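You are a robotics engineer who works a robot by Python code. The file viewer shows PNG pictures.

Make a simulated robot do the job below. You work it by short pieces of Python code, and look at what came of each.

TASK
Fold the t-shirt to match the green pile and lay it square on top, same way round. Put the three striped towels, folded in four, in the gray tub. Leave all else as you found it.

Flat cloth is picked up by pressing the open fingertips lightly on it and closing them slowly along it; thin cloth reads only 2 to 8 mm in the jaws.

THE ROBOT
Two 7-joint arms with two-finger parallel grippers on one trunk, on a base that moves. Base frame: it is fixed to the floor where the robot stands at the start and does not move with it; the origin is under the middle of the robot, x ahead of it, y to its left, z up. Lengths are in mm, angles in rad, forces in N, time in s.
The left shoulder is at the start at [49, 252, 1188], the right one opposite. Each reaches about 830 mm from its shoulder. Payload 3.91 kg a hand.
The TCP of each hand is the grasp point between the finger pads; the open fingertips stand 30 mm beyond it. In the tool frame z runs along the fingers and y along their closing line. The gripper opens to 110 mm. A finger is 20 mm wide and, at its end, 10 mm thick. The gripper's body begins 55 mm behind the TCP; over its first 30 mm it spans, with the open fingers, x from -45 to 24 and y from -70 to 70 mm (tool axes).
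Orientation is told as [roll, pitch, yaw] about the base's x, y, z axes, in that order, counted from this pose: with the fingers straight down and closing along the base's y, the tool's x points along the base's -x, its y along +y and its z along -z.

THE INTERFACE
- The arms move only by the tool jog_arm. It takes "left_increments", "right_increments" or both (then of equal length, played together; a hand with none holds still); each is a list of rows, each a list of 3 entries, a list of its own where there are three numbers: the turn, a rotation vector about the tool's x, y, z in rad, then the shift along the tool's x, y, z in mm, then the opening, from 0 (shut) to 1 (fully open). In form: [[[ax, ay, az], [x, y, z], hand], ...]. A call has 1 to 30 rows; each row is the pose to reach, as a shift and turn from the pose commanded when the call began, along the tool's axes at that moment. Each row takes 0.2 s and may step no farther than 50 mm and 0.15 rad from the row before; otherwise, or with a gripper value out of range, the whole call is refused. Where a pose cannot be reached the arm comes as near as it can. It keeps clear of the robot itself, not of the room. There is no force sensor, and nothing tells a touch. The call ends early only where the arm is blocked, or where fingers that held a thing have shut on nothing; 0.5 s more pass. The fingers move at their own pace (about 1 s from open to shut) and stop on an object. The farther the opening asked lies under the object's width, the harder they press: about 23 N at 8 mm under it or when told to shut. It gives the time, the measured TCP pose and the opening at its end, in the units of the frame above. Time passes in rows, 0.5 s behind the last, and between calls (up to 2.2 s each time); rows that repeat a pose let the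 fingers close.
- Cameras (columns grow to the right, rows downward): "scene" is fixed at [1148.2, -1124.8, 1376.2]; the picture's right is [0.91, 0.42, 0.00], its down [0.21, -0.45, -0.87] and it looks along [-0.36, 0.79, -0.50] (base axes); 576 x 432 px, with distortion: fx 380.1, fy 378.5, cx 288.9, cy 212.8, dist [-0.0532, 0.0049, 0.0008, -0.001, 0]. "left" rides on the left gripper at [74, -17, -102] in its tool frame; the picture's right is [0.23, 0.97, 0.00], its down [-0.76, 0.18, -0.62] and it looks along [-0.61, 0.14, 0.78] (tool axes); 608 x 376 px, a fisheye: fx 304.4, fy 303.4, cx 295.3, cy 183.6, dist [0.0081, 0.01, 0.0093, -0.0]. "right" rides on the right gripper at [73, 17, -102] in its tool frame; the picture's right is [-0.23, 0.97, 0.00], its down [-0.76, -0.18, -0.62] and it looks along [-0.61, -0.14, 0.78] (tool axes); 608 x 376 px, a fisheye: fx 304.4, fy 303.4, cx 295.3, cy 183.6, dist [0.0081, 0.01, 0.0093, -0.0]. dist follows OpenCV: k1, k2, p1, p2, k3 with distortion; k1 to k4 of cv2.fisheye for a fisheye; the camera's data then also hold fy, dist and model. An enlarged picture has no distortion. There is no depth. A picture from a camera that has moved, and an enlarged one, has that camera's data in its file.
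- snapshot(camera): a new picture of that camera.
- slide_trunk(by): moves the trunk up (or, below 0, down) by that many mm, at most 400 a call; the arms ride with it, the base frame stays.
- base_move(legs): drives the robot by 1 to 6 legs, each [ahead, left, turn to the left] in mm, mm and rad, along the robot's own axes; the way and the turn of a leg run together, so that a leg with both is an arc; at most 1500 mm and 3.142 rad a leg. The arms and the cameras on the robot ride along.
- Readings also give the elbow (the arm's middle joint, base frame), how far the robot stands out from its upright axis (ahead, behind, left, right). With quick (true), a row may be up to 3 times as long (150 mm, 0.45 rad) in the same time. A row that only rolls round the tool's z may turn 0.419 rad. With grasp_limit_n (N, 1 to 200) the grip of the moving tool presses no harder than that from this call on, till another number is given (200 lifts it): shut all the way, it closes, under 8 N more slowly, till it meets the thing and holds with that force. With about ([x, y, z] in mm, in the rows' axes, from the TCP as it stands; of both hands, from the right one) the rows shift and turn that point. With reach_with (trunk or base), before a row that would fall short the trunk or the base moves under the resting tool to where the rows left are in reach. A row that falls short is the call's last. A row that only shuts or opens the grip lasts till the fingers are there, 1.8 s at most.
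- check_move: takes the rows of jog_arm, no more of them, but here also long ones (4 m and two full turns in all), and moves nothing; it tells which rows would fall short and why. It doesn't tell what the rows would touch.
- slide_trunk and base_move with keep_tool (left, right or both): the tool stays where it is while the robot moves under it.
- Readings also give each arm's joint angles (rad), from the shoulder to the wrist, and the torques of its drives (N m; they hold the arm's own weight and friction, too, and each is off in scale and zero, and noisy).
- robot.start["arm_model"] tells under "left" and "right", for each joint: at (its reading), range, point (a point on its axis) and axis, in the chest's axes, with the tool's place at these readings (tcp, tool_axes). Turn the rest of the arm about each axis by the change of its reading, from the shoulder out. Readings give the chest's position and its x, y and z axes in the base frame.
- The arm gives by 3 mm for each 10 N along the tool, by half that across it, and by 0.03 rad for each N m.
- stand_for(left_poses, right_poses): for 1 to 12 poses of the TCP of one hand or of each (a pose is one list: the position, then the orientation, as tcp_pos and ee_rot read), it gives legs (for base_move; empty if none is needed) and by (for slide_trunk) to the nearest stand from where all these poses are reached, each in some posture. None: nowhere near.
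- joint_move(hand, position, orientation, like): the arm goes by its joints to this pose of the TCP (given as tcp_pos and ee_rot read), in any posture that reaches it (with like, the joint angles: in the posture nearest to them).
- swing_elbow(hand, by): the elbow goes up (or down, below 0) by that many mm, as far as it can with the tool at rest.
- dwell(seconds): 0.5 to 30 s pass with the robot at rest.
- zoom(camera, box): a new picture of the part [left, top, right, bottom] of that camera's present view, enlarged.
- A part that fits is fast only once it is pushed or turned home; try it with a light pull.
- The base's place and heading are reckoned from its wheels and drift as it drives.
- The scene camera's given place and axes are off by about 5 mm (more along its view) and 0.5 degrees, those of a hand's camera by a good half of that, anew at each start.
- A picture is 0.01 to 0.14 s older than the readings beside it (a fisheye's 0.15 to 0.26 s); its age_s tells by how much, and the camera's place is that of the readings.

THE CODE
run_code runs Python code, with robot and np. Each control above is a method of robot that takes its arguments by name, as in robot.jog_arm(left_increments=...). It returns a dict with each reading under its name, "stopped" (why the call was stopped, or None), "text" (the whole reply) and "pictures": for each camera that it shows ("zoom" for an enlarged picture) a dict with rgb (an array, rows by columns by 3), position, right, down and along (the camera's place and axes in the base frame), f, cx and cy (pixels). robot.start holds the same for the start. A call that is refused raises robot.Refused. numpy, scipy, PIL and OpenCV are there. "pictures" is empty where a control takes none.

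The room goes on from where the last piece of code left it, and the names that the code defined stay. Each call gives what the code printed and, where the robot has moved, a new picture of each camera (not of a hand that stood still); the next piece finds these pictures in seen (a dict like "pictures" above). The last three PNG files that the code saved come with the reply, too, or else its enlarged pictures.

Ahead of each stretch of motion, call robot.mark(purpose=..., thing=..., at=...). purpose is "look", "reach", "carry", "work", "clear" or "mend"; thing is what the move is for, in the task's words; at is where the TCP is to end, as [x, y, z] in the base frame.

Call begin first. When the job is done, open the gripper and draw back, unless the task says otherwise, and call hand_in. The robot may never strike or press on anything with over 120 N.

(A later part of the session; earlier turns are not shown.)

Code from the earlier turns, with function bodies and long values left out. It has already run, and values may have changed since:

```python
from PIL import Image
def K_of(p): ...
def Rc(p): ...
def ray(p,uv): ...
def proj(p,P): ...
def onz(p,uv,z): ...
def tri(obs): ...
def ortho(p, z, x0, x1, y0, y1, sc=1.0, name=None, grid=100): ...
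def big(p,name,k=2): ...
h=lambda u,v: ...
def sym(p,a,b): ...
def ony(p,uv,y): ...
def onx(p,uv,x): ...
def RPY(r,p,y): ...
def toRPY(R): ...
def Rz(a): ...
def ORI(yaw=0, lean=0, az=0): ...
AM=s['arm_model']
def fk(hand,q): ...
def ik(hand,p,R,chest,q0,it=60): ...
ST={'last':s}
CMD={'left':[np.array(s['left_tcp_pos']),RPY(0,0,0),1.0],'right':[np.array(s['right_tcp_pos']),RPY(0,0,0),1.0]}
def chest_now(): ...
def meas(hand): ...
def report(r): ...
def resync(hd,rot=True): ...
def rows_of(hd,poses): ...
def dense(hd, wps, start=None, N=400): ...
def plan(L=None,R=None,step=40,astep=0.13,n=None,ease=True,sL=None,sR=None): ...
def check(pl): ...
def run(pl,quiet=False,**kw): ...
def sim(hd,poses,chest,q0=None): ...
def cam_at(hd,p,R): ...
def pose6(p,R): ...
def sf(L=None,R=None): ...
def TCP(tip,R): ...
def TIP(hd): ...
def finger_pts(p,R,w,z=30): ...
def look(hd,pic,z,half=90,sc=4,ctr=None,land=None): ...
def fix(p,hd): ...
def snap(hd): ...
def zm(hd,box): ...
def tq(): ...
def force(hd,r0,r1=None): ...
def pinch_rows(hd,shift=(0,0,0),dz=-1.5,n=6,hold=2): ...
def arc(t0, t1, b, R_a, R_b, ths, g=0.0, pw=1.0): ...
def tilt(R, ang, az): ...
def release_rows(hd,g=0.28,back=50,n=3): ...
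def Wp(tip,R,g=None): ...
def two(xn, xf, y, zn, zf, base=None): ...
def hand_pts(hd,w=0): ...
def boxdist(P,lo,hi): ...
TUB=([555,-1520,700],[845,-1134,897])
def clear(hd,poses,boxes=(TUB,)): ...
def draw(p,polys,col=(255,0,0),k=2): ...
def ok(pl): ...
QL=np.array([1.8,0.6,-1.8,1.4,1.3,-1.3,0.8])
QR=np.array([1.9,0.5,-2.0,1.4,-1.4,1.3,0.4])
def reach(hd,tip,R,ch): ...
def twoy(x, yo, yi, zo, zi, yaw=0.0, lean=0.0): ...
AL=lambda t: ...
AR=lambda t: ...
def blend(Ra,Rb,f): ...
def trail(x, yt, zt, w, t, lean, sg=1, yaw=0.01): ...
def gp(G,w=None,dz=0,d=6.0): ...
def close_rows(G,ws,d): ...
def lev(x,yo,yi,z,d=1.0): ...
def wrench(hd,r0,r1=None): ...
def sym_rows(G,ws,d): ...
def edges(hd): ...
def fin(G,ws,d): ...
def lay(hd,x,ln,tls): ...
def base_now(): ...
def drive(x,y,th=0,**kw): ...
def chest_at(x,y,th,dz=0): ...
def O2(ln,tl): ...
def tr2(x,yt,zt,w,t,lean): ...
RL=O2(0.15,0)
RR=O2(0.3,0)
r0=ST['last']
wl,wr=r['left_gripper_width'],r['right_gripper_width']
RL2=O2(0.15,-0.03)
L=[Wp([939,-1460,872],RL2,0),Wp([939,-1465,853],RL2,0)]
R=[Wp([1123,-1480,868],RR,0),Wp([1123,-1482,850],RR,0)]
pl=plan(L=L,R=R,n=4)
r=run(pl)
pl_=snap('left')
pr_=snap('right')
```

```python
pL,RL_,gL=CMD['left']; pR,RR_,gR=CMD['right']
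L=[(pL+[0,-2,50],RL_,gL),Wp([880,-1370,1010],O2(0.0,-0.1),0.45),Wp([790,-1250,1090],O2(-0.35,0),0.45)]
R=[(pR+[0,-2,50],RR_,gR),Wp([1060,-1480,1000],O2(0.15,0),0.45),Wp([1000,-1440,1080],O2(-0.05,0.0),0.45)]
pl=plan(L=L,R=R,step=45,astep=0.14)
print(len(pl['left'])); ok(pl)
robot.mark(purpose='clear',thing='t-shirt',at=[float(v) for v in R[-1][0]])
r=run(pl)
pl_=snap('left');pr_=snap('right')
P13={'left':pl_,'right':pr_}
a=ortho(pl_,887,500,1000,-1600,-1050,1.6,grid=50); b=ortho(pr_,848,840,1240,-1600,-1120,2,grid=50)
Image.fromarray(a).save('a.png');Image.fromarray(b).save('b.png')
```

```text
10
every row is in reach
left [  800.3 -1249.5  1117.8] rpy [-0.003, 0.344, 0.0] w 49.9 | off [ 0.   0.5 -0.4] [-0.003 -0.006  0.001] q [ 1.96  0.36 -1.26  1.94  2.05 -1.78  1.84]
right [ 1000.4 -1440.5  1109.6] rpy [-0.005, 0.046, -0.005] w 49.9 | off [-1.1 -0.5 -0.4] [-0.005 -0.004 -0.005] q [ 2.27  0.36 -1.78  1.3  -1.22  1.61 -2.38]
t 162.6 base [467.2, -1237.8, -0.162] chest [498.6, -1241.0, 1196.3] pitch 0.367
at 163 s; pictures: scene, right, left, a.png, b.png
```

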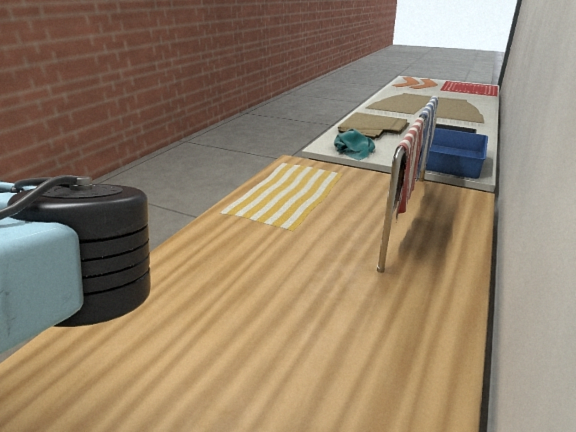

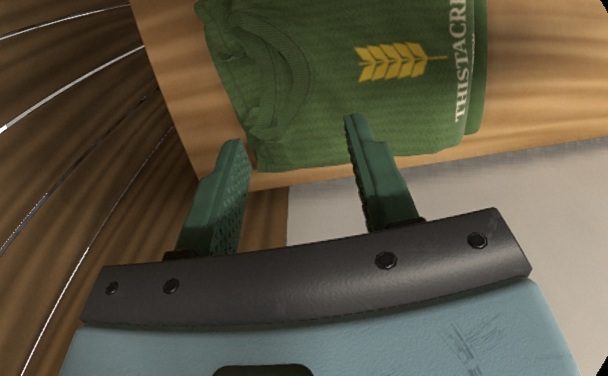

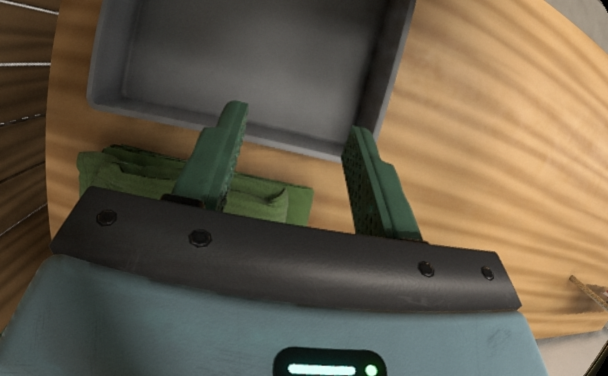

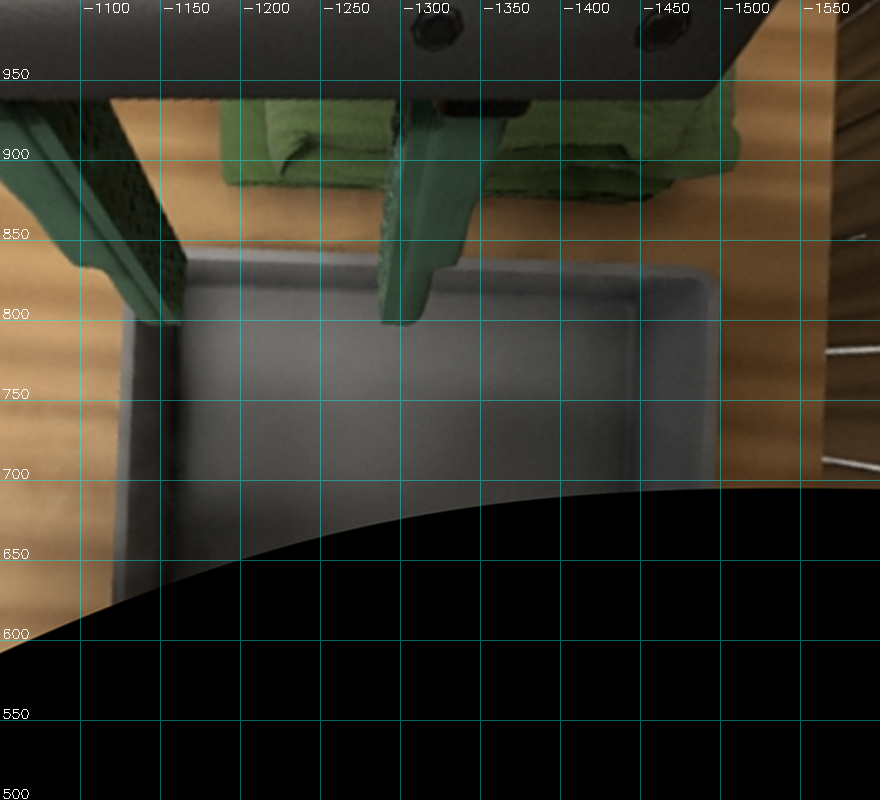

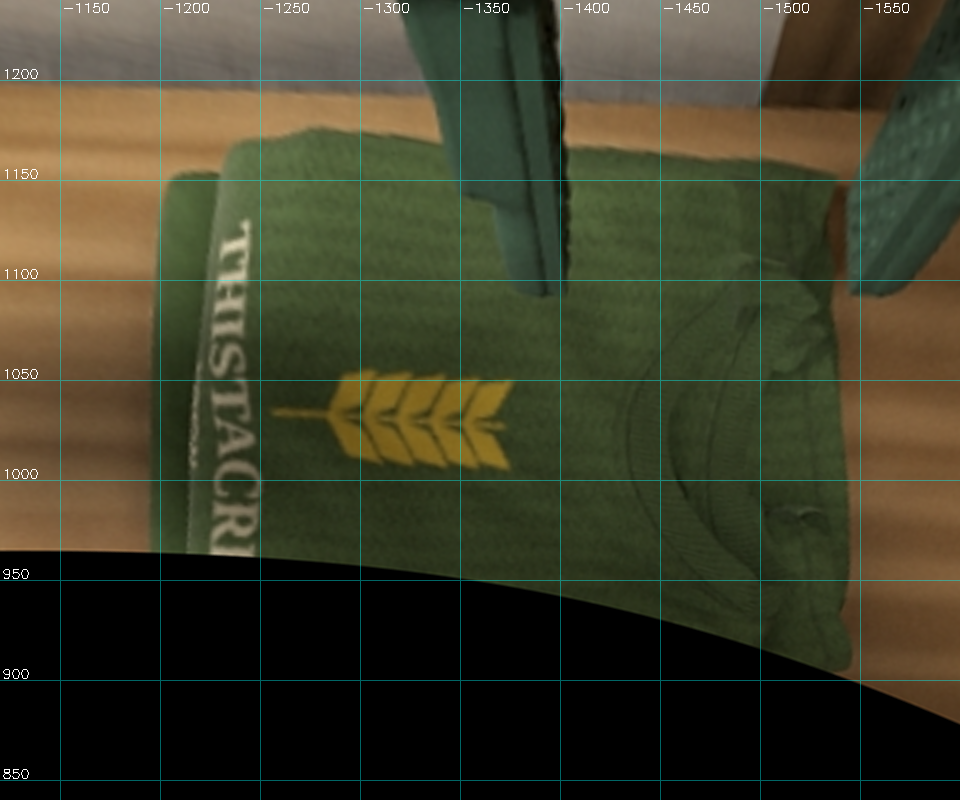

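```python
RL=O2(0.1,0); RR=O2(0.25,0); g=70/110
L=[Wp([900,-1290,960],O2(0,0),g),Wp([950,-1300,880],RL,g),Wp([950,-1300,860],RL,g)]
R=[Wp([1075,-1340,960],O2(0.15,0),g),Wp([1105,-1300,880],RR,g),Wp([1105,-1300,858],RR,g)]
pl=plan(L=L,R=R,step=42,astep=0.13)
print(len(pl['left'])); ok(pl)
robot.mark(purpose='work',thing='t-shirt',at=[float(v) for v in L[-1][0]])
r0=run(pl)
PB={'left':snap('left'),'right':snap('right')}
pl=plan(L=[Wp([950,-1300,844.5],RL,g)],R=[Wp([1105,-1300,842.5],RR,g)],n=2)
r=run(pl)
print(edges('left'),edges('right'),force('left',r0),force('right',r0))
PC={'left':snap('left'),'right':snap('right')}
big(PC['left'],'a.png',2);big(PC['right'],'b.png',2)
```

```text
8
right hand would fall short: row 7, 8 (row 7: the arm would meet the other arm; short by 19.0 mm and 0.017 rad; another posture of the arm reaches the last pose; with reach_with the robot looks for a place from which the rows are in reach)
Traceback (most recent call last):
  File "code94", line 5, in <module>
    print(len(pl['left'])); ok(pl)
                            ~~^^^^
  File "code42", line 3, in ok
    if 'every row is in reach' not in t: raise RuntimeError('not in reach')
                                         ^^^^^^^^^^^^^^^^^^^^^^^^^^^^^^^^^^
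RuntimeError: not in reach
at 163 s; pictures: scene
```

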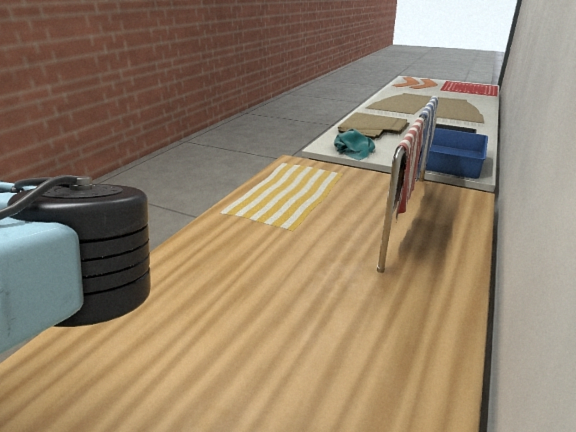

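```python
RL=O2(0.18,0); RR=O2(0.2,0); g=70/110
L=[Wp([890,-1275,960],O2(0.05,0),g),Wp([945,-1290,880],RL,g),Wp([945,-1290,860],RL,g)]
R=[Wp([1085,-1350,960],O2(0.12,0),g),Wp([1118,-1310,880],RR,g),Wp([1118,-1310,858],RR,g)]
pl=plan(L=L,R=R,step=42,astep=0.13)
print(len(pl['left'])); ok(pl)
robot.mark(purpose='work',thing='t-shirt',at=[float(v) for v in L[-1][0]])
r0=run(pl)
PB={'left':snap('left'),'right':snap('right')}
pl=plan(L=[Wp([945,-1290,845],RL,g)],R=[Wp([1118,-1310,842],RR,g)],n=2)
r=run(pl)
print(edges('left'),edges('right'),force('left',r0),force('right',r0))
PC={'left':snap('left'),'right':snap('right')}
big(PC['left'],'a.png',2);big(PC['right'],'b.png',2)
```

```text
8
every row is in reach
left [  939.3 -1289.6   889.3] rpy [0.003, -0.18, -0.003] w 70.1 | off [-0.3  0.4 -0.2] [ 0.003 -0.    -0.002] q [ 1.73  0.27 -1.66  1.69  1.18 -1.46  1.61]
right [ 1111.7 -1310.8   886.9] rpy [-0.002, -0.2, 0.0] w 69.4 | off [-0.3 -0.8 -0.5] [-0.002  0.    -0.   ] q [ 1.82 -0.21 -1.89  0.52 -1.49  1.16 -2.54]
t 164.7 base [467.2, -1237.8, -0.162] chest [498.6, -1240.8, 1196.1] pitch 0.367
left [  939.3 -1290.1   878.7] rpy [0.002, -0.185, -0.002] w 69.8 | off [-0.3 -0.1  4.2] [ 0.002 -0.005 -0.002] q [ 1.71  0.27 -1.67  1.67  1.15 -1.44  1.61]
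right [ 1112.1 -1311.    877.8] rpy [-0.005, -0.208, 0.0] w 69.1 | off [ 0.1 -1.   6.4] [-0.005 -0.008 -0.001] q [ 1.79 -0.24 -1.89  0.45 -1.5   1.15 -2.57]
t 165.5 base [467.1, -1237.7, -0.162] chest [496.5, -1240.3, 1196.8] pitch 0.364
[(-1330, 847.3), (-1250, 847.4)] [(-1351, 846.6), (-1272, 846.2)] [1.3 0.7 9.5] [-1.5 -0.4 14.8]
at 165 s; pictures: scene, right, left, a.png, b.png
```

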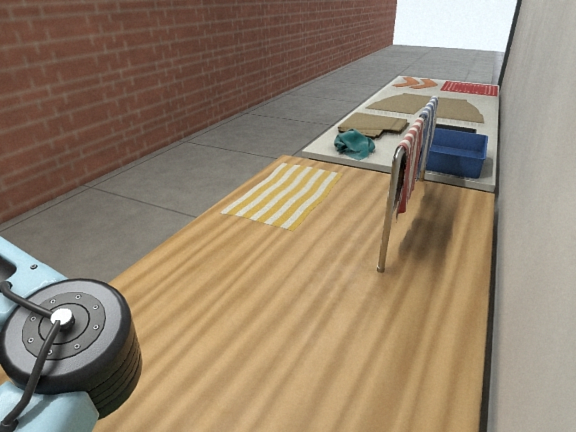

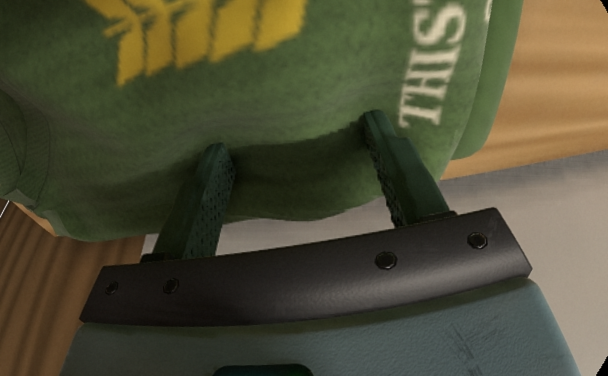

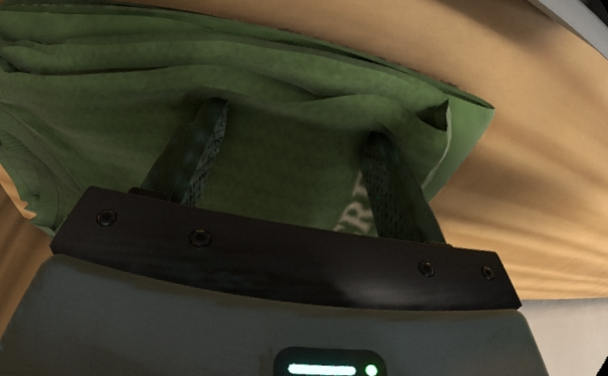

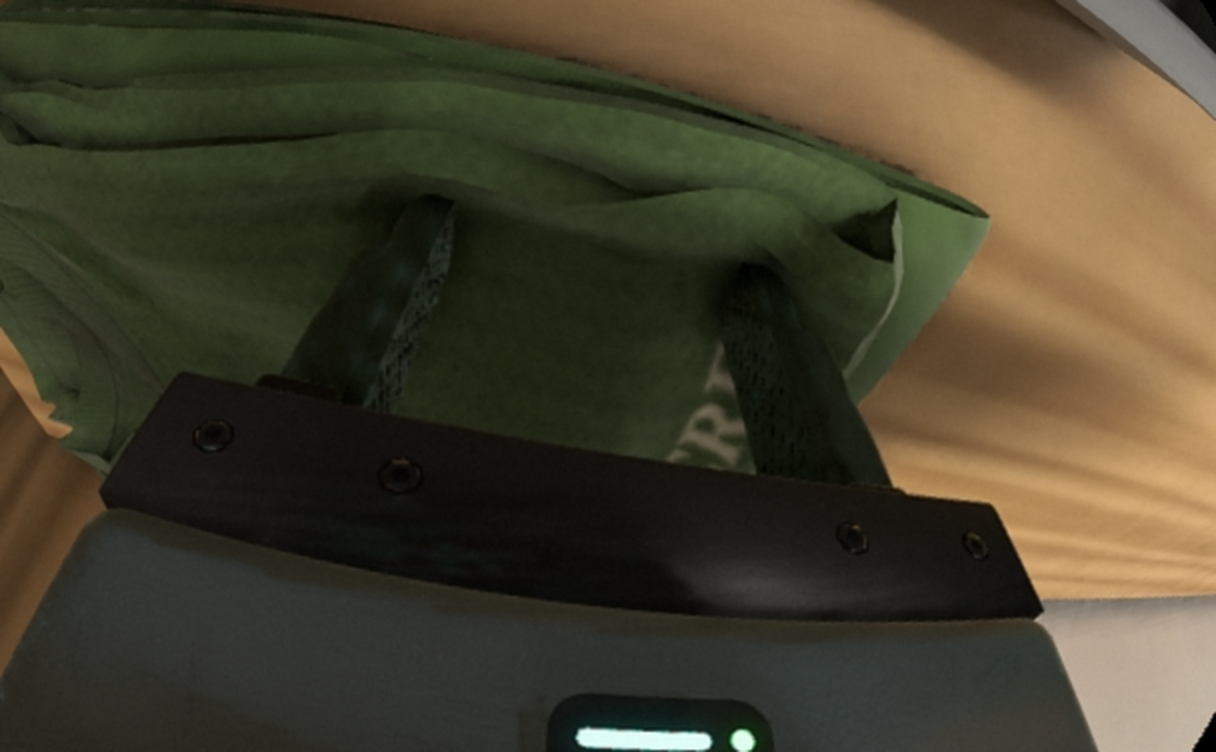

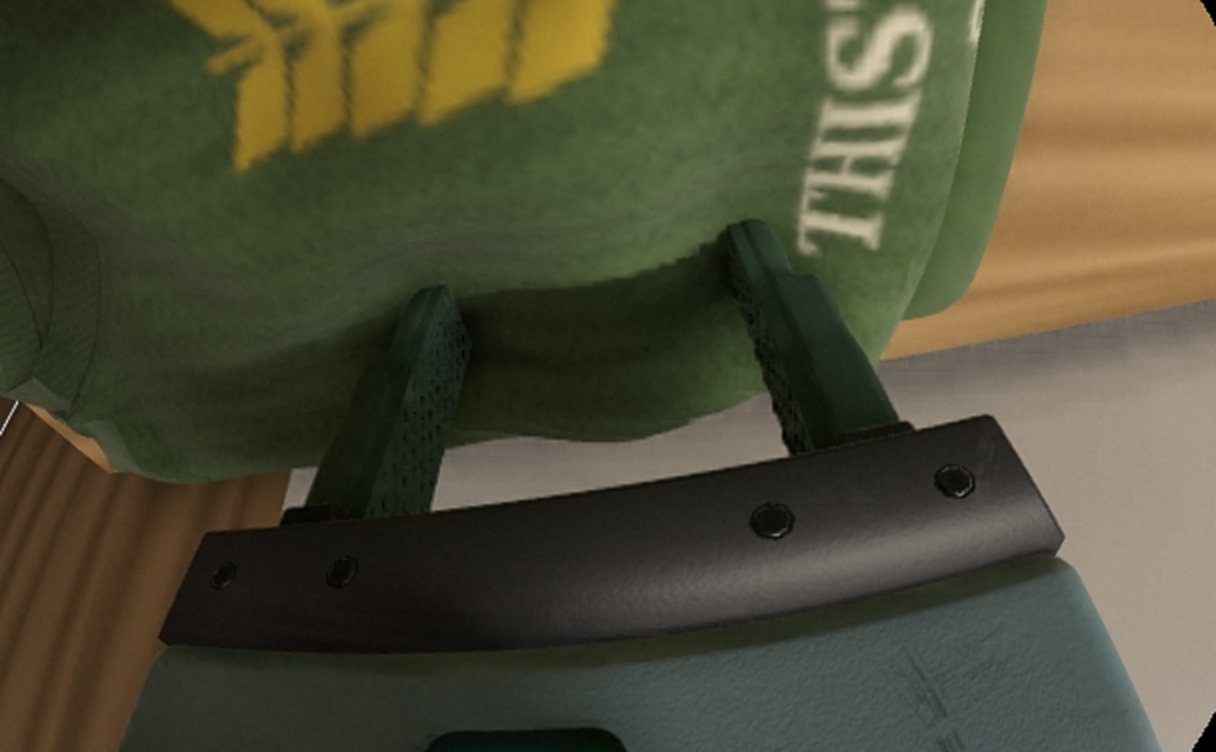

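```python
RR2=O2(0.22,0.0)
pl={'left':[Wp([945,-1290,847],RL,g),Wp([944.5,-1284,847],RL,g),Wp([944,-1278,847],RL,g)],'right':[Wp([1118,-1310,846.3],RR2,g),Wp([1117.5,-1303,846.3],RR2,g),Wp([1117,-1296,846.3],RR2,g)]}
ok(pl); r=run(pl)
print(edges('left'),edges('right'),force('left',r0),force('right',r0))
PD={'left':snap('left'),'right':snap('right')}
def o2(P,hd,x0,x1): return ortho(P[hd],842,x0,x1,-1560,-1160,2.5,grid=20)
Image.fromarray(np.vstack([o2(PC,'left',880,1000),o2(PD,'left',880,1000)])).save('a.png')
Image.fromarray(np.vstack([o2(PC,'right',1020,1180),o2(PD,'right',1020,1180)])).save('b.png')
```

```text
every row is in reach
left [  938.3 -1281.1   879.1] rpy [-0.005, -0.183, -0.004] w 69.8 | off [-0.3 -3.1  2.6] [-0.005 -0.003 -0.005] q [ 1.71  0.3  -1.67  1.71  1.15 -1.44  1.61]
right [ 1111.1 -1300.9   878.5] rpy [-0.014, -0.229, 0.0] w 69.8 | off [ 0.6 -4.9  2.9] [-0.014 -0.009 -0.003] q [ 1.8  -0.24 -1.9   0.49 -1.52  1.13 -2.52]
t 166.4 base [467.2, -1237.9, -0.162] chest [498.0, -1241.1, 1196.3] pitch 0.367
[(-1321, 848.0), (-1241, 847.6)] [(-1341, 847.5), (-1261, 846.4)] [ 1.  -4.   6.6] [-1.2 -4.6  8.4]
at 166 s; pictures: scene, right, left, a.png, b.png
```

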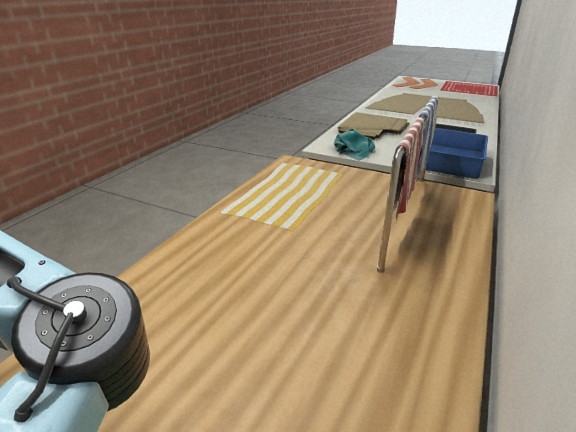

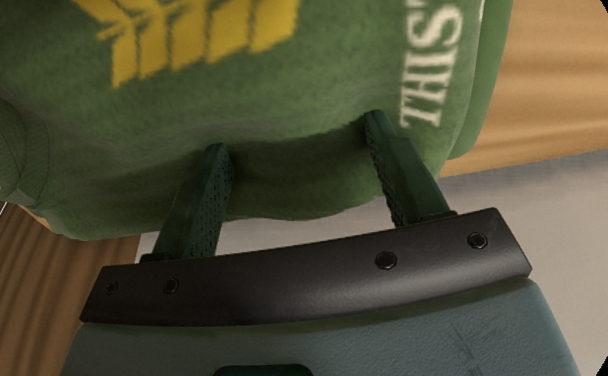

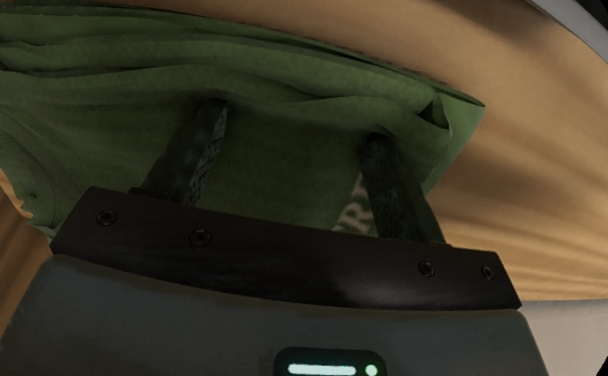

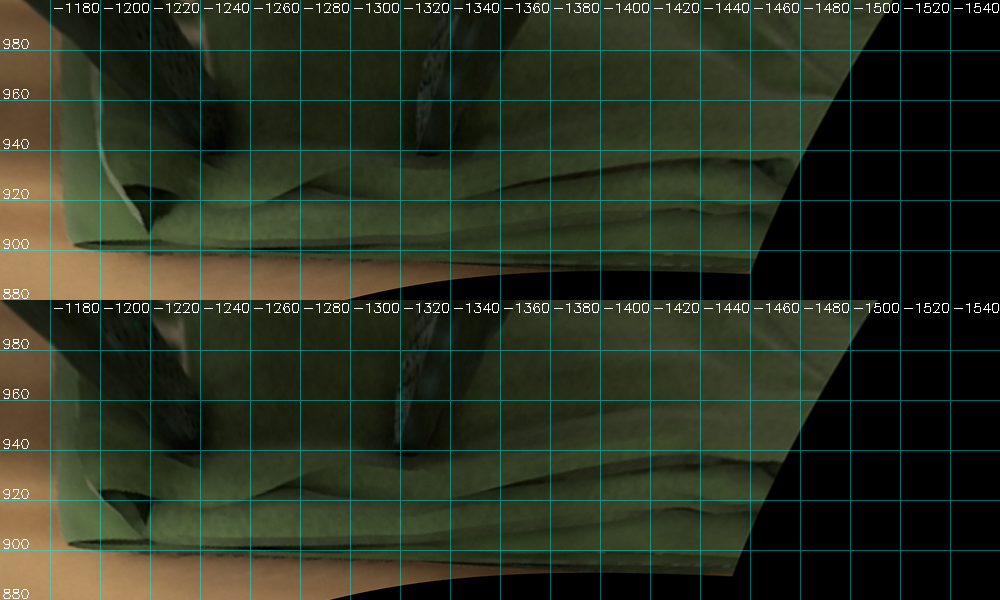

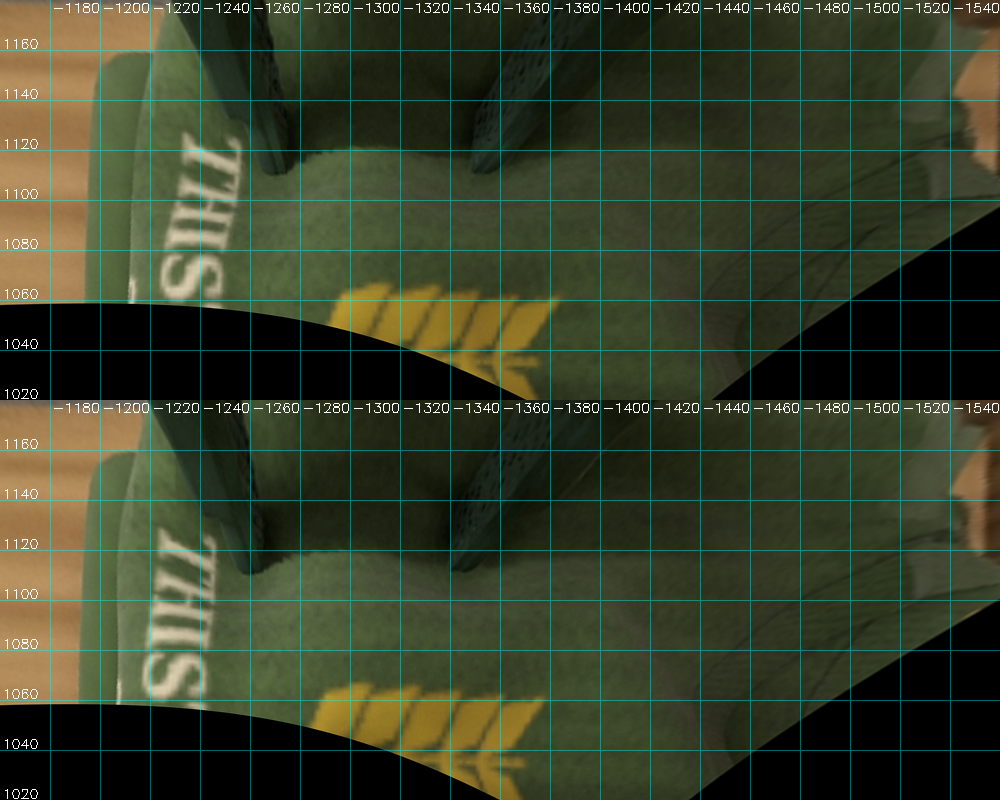

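```python
zs=robot.zoom(camera='scene',box=[205,140,365,260])['pictures']['zoom']
ortho(zs,804,500,850,-370,170,2,'a.png',grid=50)
zs2=robot.zoom(camera='scene',box=[340,85,470,285])['pictures']['zoom']
Image.fromarray(zs2['rgb']).save('b.png')
print(QL,QR,TUB)
```

```text
[ 1.8  0.6 -1.8  1.4  1.3 -1.3  0.8] [ 1.9  0.5 -2.   1.4 -1.4  1.3  0.4] ([555, -1520, 700], [845, -1134, 897])
at 166 s; pictures: a.png, b.png
```

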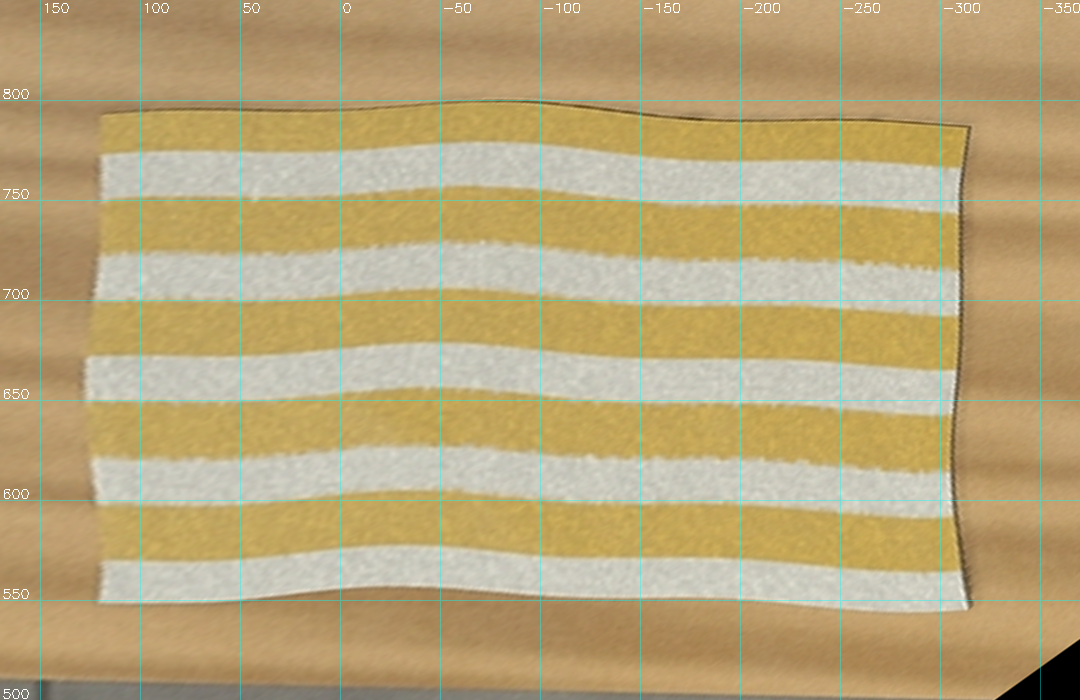

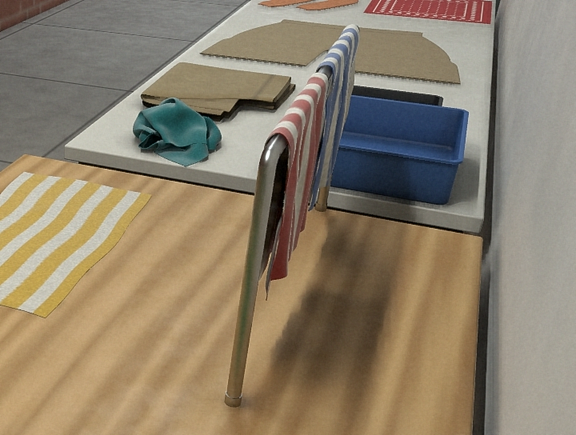

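```python
print(np.round(AM['left']['range'],2).tolist(),np.round(AM['right']['range'],2).tolist())
def RX(yaw,t,lean=0.0,azl=0.0):  # closing along x; tips swing by t toward +x; lean toward azimuth azl
    return tilt(ORI(yaw,lean,azl),t,0)
H=np.pi/2
for bx in (170,210,250):
  ch=chest_at(bx,-100,0)
  for hd,y,yaws in(('left',80,(-H,H)),('right',-280,(H,-H))):
    for yw in yaws:
        poses=[Wp([bx+430,y,960],ORI(yw*f)) for f in np.linspace(0,1,8)]+[Wp([555,y,803],ORI(yw))]
        a=sim(hd,poses,ch)
        b=sim(hd,arc([555,y,803],[755,y,810],80,ORI(yw),RX(yw,-0.45),np.linspace(0,np.pi,10)),ch,a[2])
        print(bx,hd,round(yw,2),a[0],a[1],a[2].round(2),b[0],b[1],b[2].round(2))
```

```text
[[-1.15, 2.97], [-0.4, 2.57], [-2.57, 2.57], [0.03, 2.51], [-2.86, 2.86], [-2.01, 2.01], [-3.0, 3.0]] [[-1.15, 2.97], [-0.4, 2.57], [-2.57, 2.57], [0.03, 2.51], [-2.86, 2.86], [-2.01, 2.01], [-3.0, 3.0]]
170 left -1.57 0.4 0.42 [ 1.62  0.77 -1.74  2.06  1.18 -1.34 -0.22] 19.3 0.22 [ 1.67  0.01 -1.66  0.25  1.69 -1.69 -1.33]
170 left 1.57 0.4 0.09 [ 1.59  0.78 -1.71  2.06  1.17 -1.36  2.91] 19.4 0.09 [ 1.67  0.01 -1.66  0.25  1.69 -1.69  1.81]
170 right 1.57 89.7 0.01 [ 2.27  0.39 -2.56  2.08 -1.75  0.66 -2.99] 268.4 0.01 [ 1.63  0.26 -1.48  0.77 -1.57  1.65 -2.99]
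170 right -1.57 0.3 0.33 [ 2.02  0.64 -2.23  2.06 -1.82  1.01 -0.1 ] 19.3 0.22 [ 1.72 -0.   -2.04  0.25 -1.06  1.64 -1.35]
210 left -1.57 0.4 0.32 [ 1.6   0.81 -1.77  2.19  1.12 -1.36 -0.11] 0.3 0.32 [ 1.67  0.21 -1.66  0.69  1.72 -1.68 -1.09]
210 left 1.57 0.4 0.01 [ 1.5   0.82 -1.66  2.19  1.09 -1.42  2.99] 0.3 0.01 [ 1.68  0.21 -1.69  0.69  1.75 -1.67  2.05]
210 right 1.57 89.7 0.01 [ 2.21  0.48 -2.51  2.19 -1.88  0.78 -2.99] 234.6 0.01 [ 1.6   0.35 -1.48  0.98 -1.57  1.67 -2.99]
210 right -1.57 0.3 0.3 [ 2.02  0.66 -2.26  2.19 -1.92  1.02  0.04] 0.4 0.3 [ 1.8   0.18 -2.07  0.69 -1.04  1.54 -1.14]
250 left -1.57 0.4 0.2 [ 1.58  0.83 -1.81  2.31  1.04 -1.38 -0.01] 0.1 0.2 [ 1.67  0.37 -1.67  1.04  1.73 -1.63 -0.91]
250 left 1.57 0.4 0.01 [ 1.22  0.84 -1.41  2.31  0.96 -1.6   2.99] 0.3 0.01 [ 1.57  0.37 -1.46  1.04  1.56 -1.73  2.24]
250 right 1.57 89.7 0.01 [ 1.94  0.71 -2.22  2.31 -2.04  1.11 -2.99] 205.6 0.01 [ 1.58  0.44 -1.48  1.2  -1.57  1.67 -2.99]
250 right -1.57 0.3 0.2 [ 2.    0.67 -2.29  2.31 -2.03  1.05  0.18] 0.1 0.2 [ 1.87  0.31 -2.1   1.04 -1.06  1.43 -0.97]
at 166 s; pictures: none, as the robot has not moved
```

```python
pL,RL_,gL=CMD['left']; pR,RR_,gR=CMD['right']
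L=[(pL+[0,-3,45],RL_,gL),Wp([890,-1220,985],ORI(-0.3,0.05,0),0.5),Wp([840,-1150,1010],ORI(-0.7),0.4)]
R=[(pR+[-3,-4,45],RR_,gR),Wp([1040,-1340,985],ORI(0,0.05,0),0.7),Wp([950,-1370,1060],ORI(-0.1,-0.22,0),0.7)]
pl=plan(L=L,R=R,step=45,astep=0.14)
print(len(pl['left'])); ok(pl)
robot.mark(purpose='clear',thing='t-shirt',at=[float(v) for v in R[-1][0]])
r=run(pl)
pl_=snap('left');pr_=snap('right')
P14={'left':pl_,'right':pr_}
a=ortho(pl_,845,840,1240,-1600,-1120,2,grid=50); b=ortho(pr_,845,840,1240,-1600,-1120,2,grid=50)
Image.fromarray(a).save('a.png');Image.fromarray(b).save('b.png')
```

```text
8
every row is in reach
left [  840.7 -1149.4  1039. ] rpy [-0.002, -0.004, -0.695] w 45.6 | off [ 0.7  0.6 -1. ] [-0.004 -0.002  0.005] q [ 1.93  0.72 -1.42  2.27  1.66 -1.68  1.02]
right [  956.2 -1370.5  1088.5] rpy [-0.026, 0.216, -0.103] w 76.6 | off [-0.3 -0.5 -0.8] [-0.004 -0.002  0.   ] q [ 2.22  0.24 -1.75  1.33 -1.11  1.67 -2.13]
t 168.6 base [467.2, -1237.8, -0.162] chest [499.5, -1241.0, 1195.8] pitch 0.369
at 169 s; pictures: scene, right, left, a.png, b.png
```

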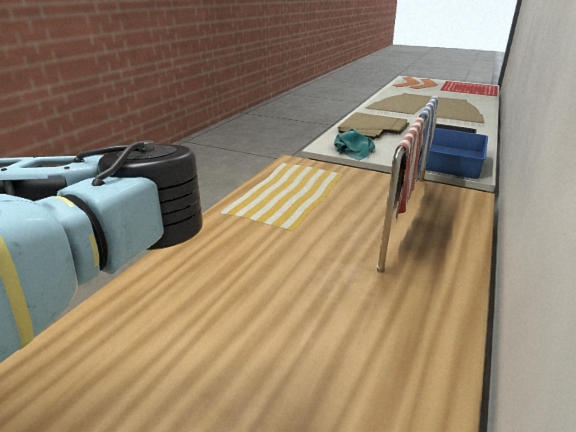

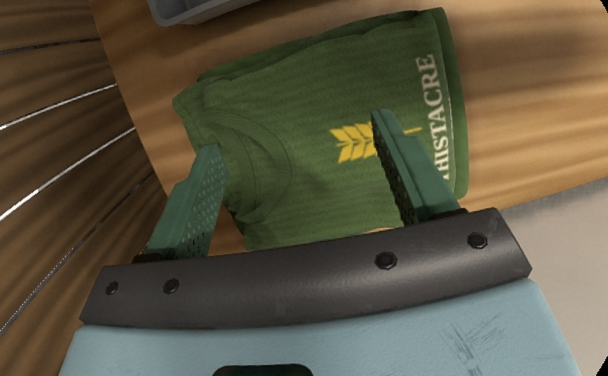

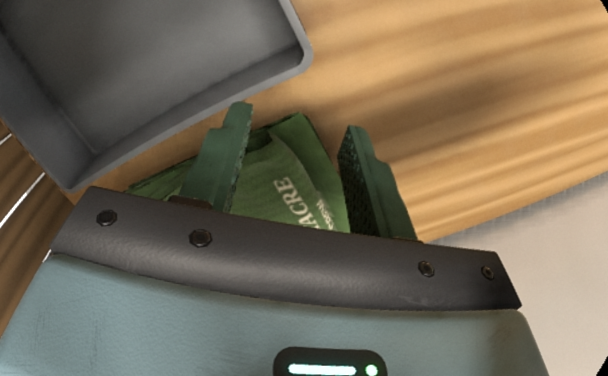

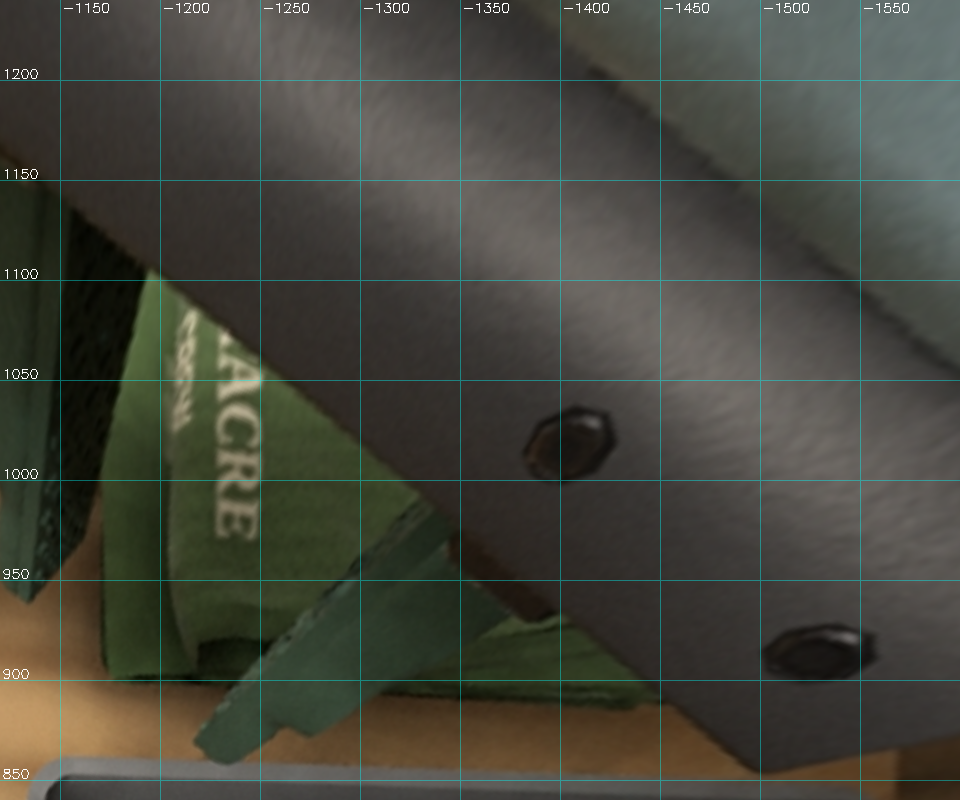

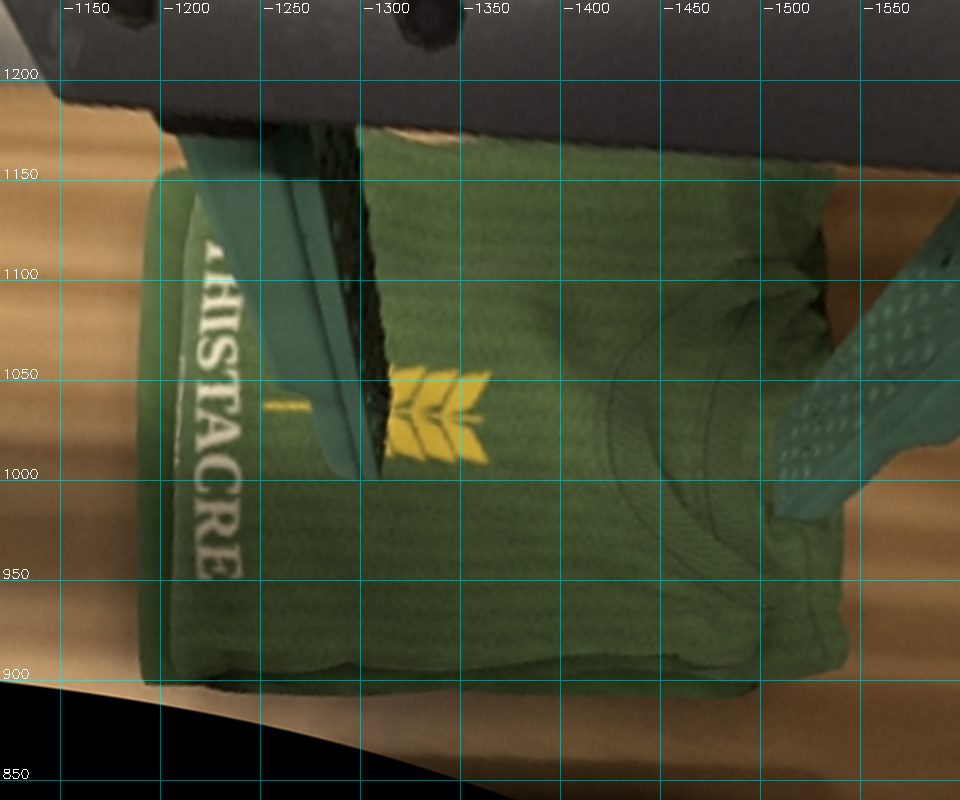

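```python
robot.mark(purpose='reach',thing='yellow striped towel',at=[555,80,835])
r=drive(225,-100,0.0)
pl_=snap('left');pr_=snap('right')
a=ortho(pl_,801,480,860,-370,170,1.6,grid=50); b=ortho(pr_,800,480,860,-370,170,1.6,grid=50)
Image.fromarray(a).save('a.png');Image.fromarray(b).save('b.png')
P15={'left':pl_,'right':pr_}
```

```text
left [ 593.2   39.3 1038.9] rpy [-0.002, -0.003, -0.569] w 45.6 | off [0. 0. 0.] [-0.003 -0.001 -0.003] q [ 1.93  0.72 -1.42  2.27  1.66 -1.68  1.01]
right [ 737.2 -163.6 1088.3] rpy [-0.028, 0.216, 0.031] w 76.6 | off [0. 0. 0.] [-0.005 -0.003  0.   ] q [ 2.22  0.24 -1.75  1.33 -1.11  1.67 -2.13]
t 178.6 base [238.4, -95.1, -0.026] chest [267.5, -96.7, 1195.6] pitch 0.368
base [ 2.37109e+02 -9.59580e+01 -2.40000e-02]
at 179 s; pictures: scene, right, left, a.png, b.png
```

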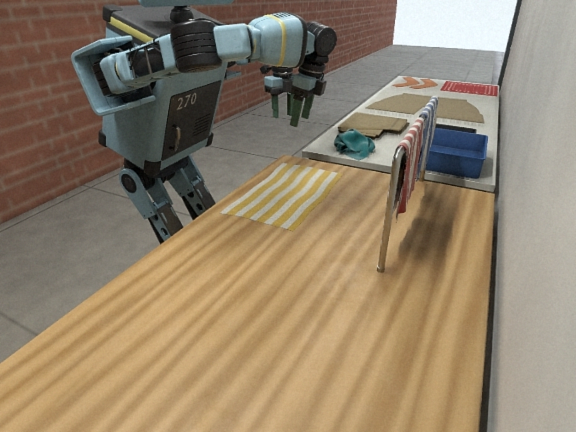

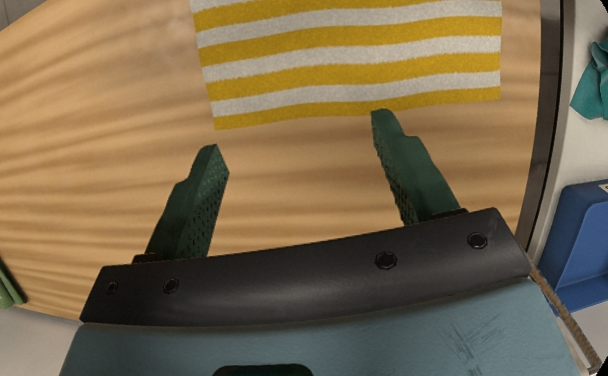

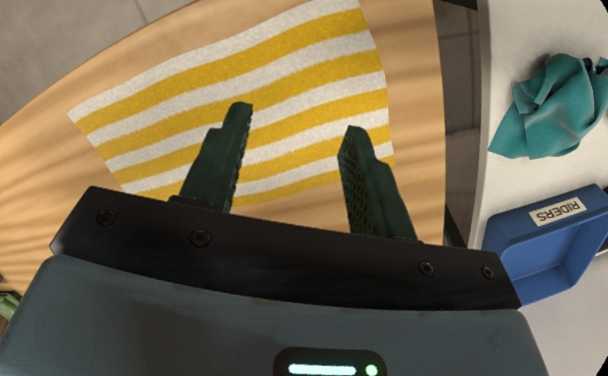

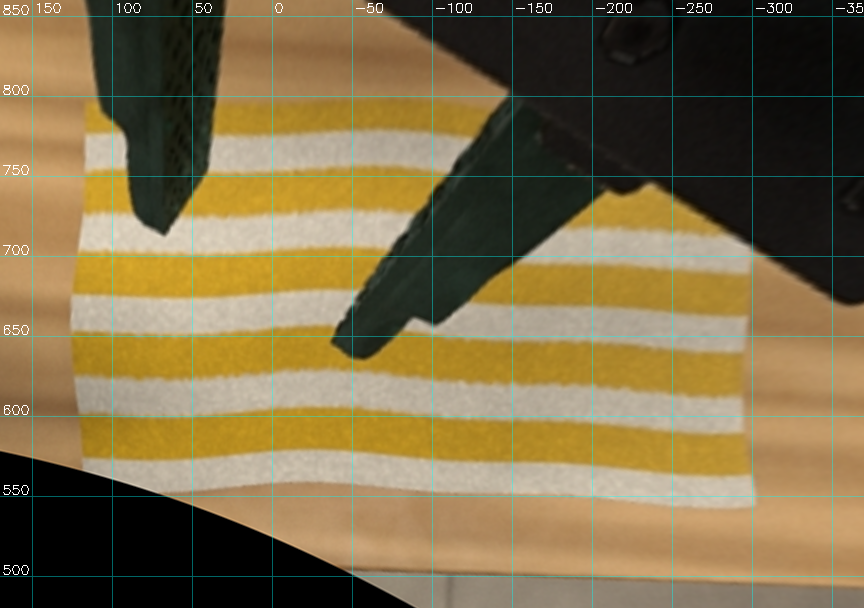

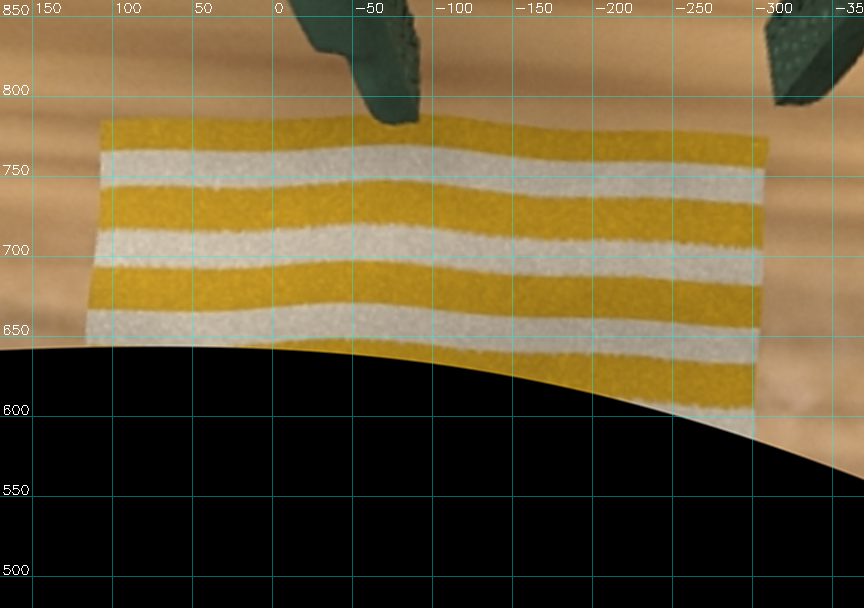

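```python
YW=-H+0.025
RY=ORI(YW); g=33/110
L=[Wp([580,65,900],ORI(-1.25),g),Wp([570,76,828],RY,g)]
R=[Wp([600,-245,920],ORI(-1.15,-0.03,0),0.4),Wp([553,-263,828],RY,g)]
pl=plan(L=L,R=R,step=42,astep=0.145)
print(len(pl['left'])); ok(pl)
robot.mark(purpose='reach',thing='yellow striped towel',at=[570,76,831])
r0=run(pl)
pl_=snap('left');pr_=snap('right')
a=look('left',pl_,801,half=70,sc=4); b=look('right',pr_,800,half=70,sc=4)
Image.fromarray(np.hstack([a,b])).save('a.png')
```

```text
12
every row is in reach
left [569.9  74.4 857.8] rpy [0.0, -0.002, -1.548] w 33.5 | off [-0.1 -1.6 -0.2] [-0.002 -0.    -0.002] q [ 1.62  0.83 -1.74  2.28  1.14 -1.42 -0.02]
right [ 553.6 -264.3  858. ] rpy [0.006, -0.002, -1.546] w 34.4 | off [ 0.6 -1.3  0. ] [-0.002 -0.006 -0.   ] q [ 2.05  0.62 -2.22  2.3  -1.92  1.08  0.11]
t 181.4 base [238.5, -95.2, -0.026] chest [267.6, -97.5, 1195.7] pitch 0.368
at 181 s; pictures: scene, right, left, a.png
```

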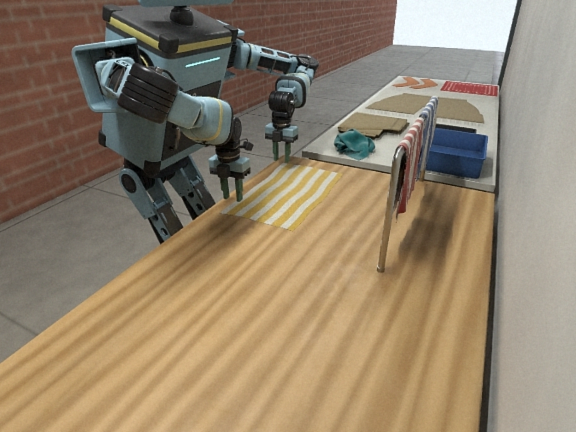

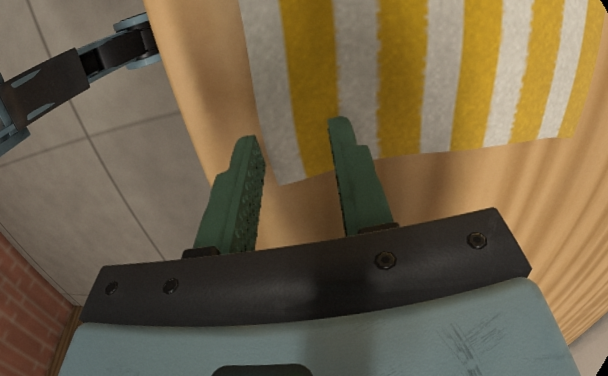

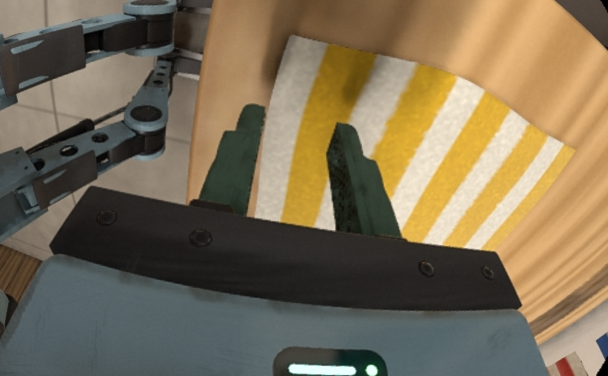

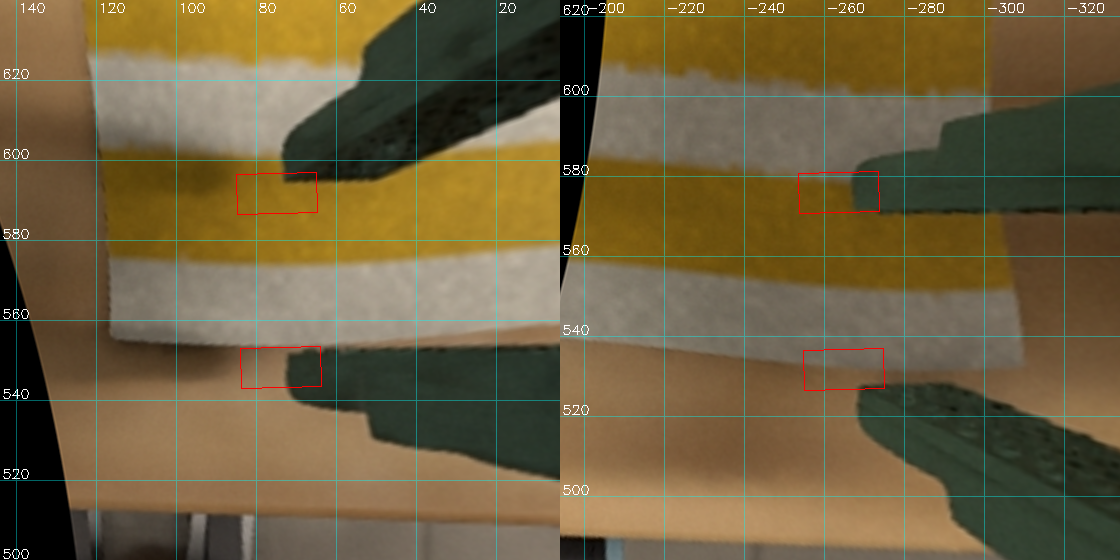

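```python
g=33/110
pl=plan(L=[Wp([574.5,76,810],RY,g),Wp([574.5,76,798.5],RY,g)],R=[Wp([553,-263,810],RY,g),Wp([553,-263,797],RY,g)],n=4)
r=run(pl)
print(edges('left'),edges('right'),force('left',r0),force('right',r0))
oL=meas('left')[0][2]-CMD['left'][0][2]; oR=meas('right')[0][2]-CMD['right'][0][2]; print(oL,oR)
pl_=snap('left');pr_=snap('right')
a=look('left',pl_,801,half=70,sc=4); b=look('right',pr_,800,half=70,sc=4)
Image.fromarray(np.hstack([a,b])).save('a.png')
```

```text
left [574.9  74.1 831.1] rpy [0.002, -0.002, -1.548] w 33.5 | off [ 0.4 -1.9  2.6] [-0.002 -0.002 -0.002] q [ 1.57  0.82 -1.76  2.22  1.09 -1.38 -0.04]
right [ 554.  -264.3  830.4] rpy [0.002, 0.0, -1.545] w 34.4 | off [ 1.  -1.3  3.4] [ 0.    -0.002  0.001] q [ 1.94  0.63 -2.19  2.24 -1.99  1.1   0.09]
t 182.6 base [238.4, -95.2, -0.026] chest [267.0, -97.5, 1195.7] pitch 0.368
[(74, 801.0), (75, 801.1)] [(-265, 800.3), (-264, 800.4)] [0.8 0.7 6.1] [-0.8 -0.6 12.9]
2.599999999999909 3.3999999999999773
at 183 s; pictures: scene, right, left, a.png
```

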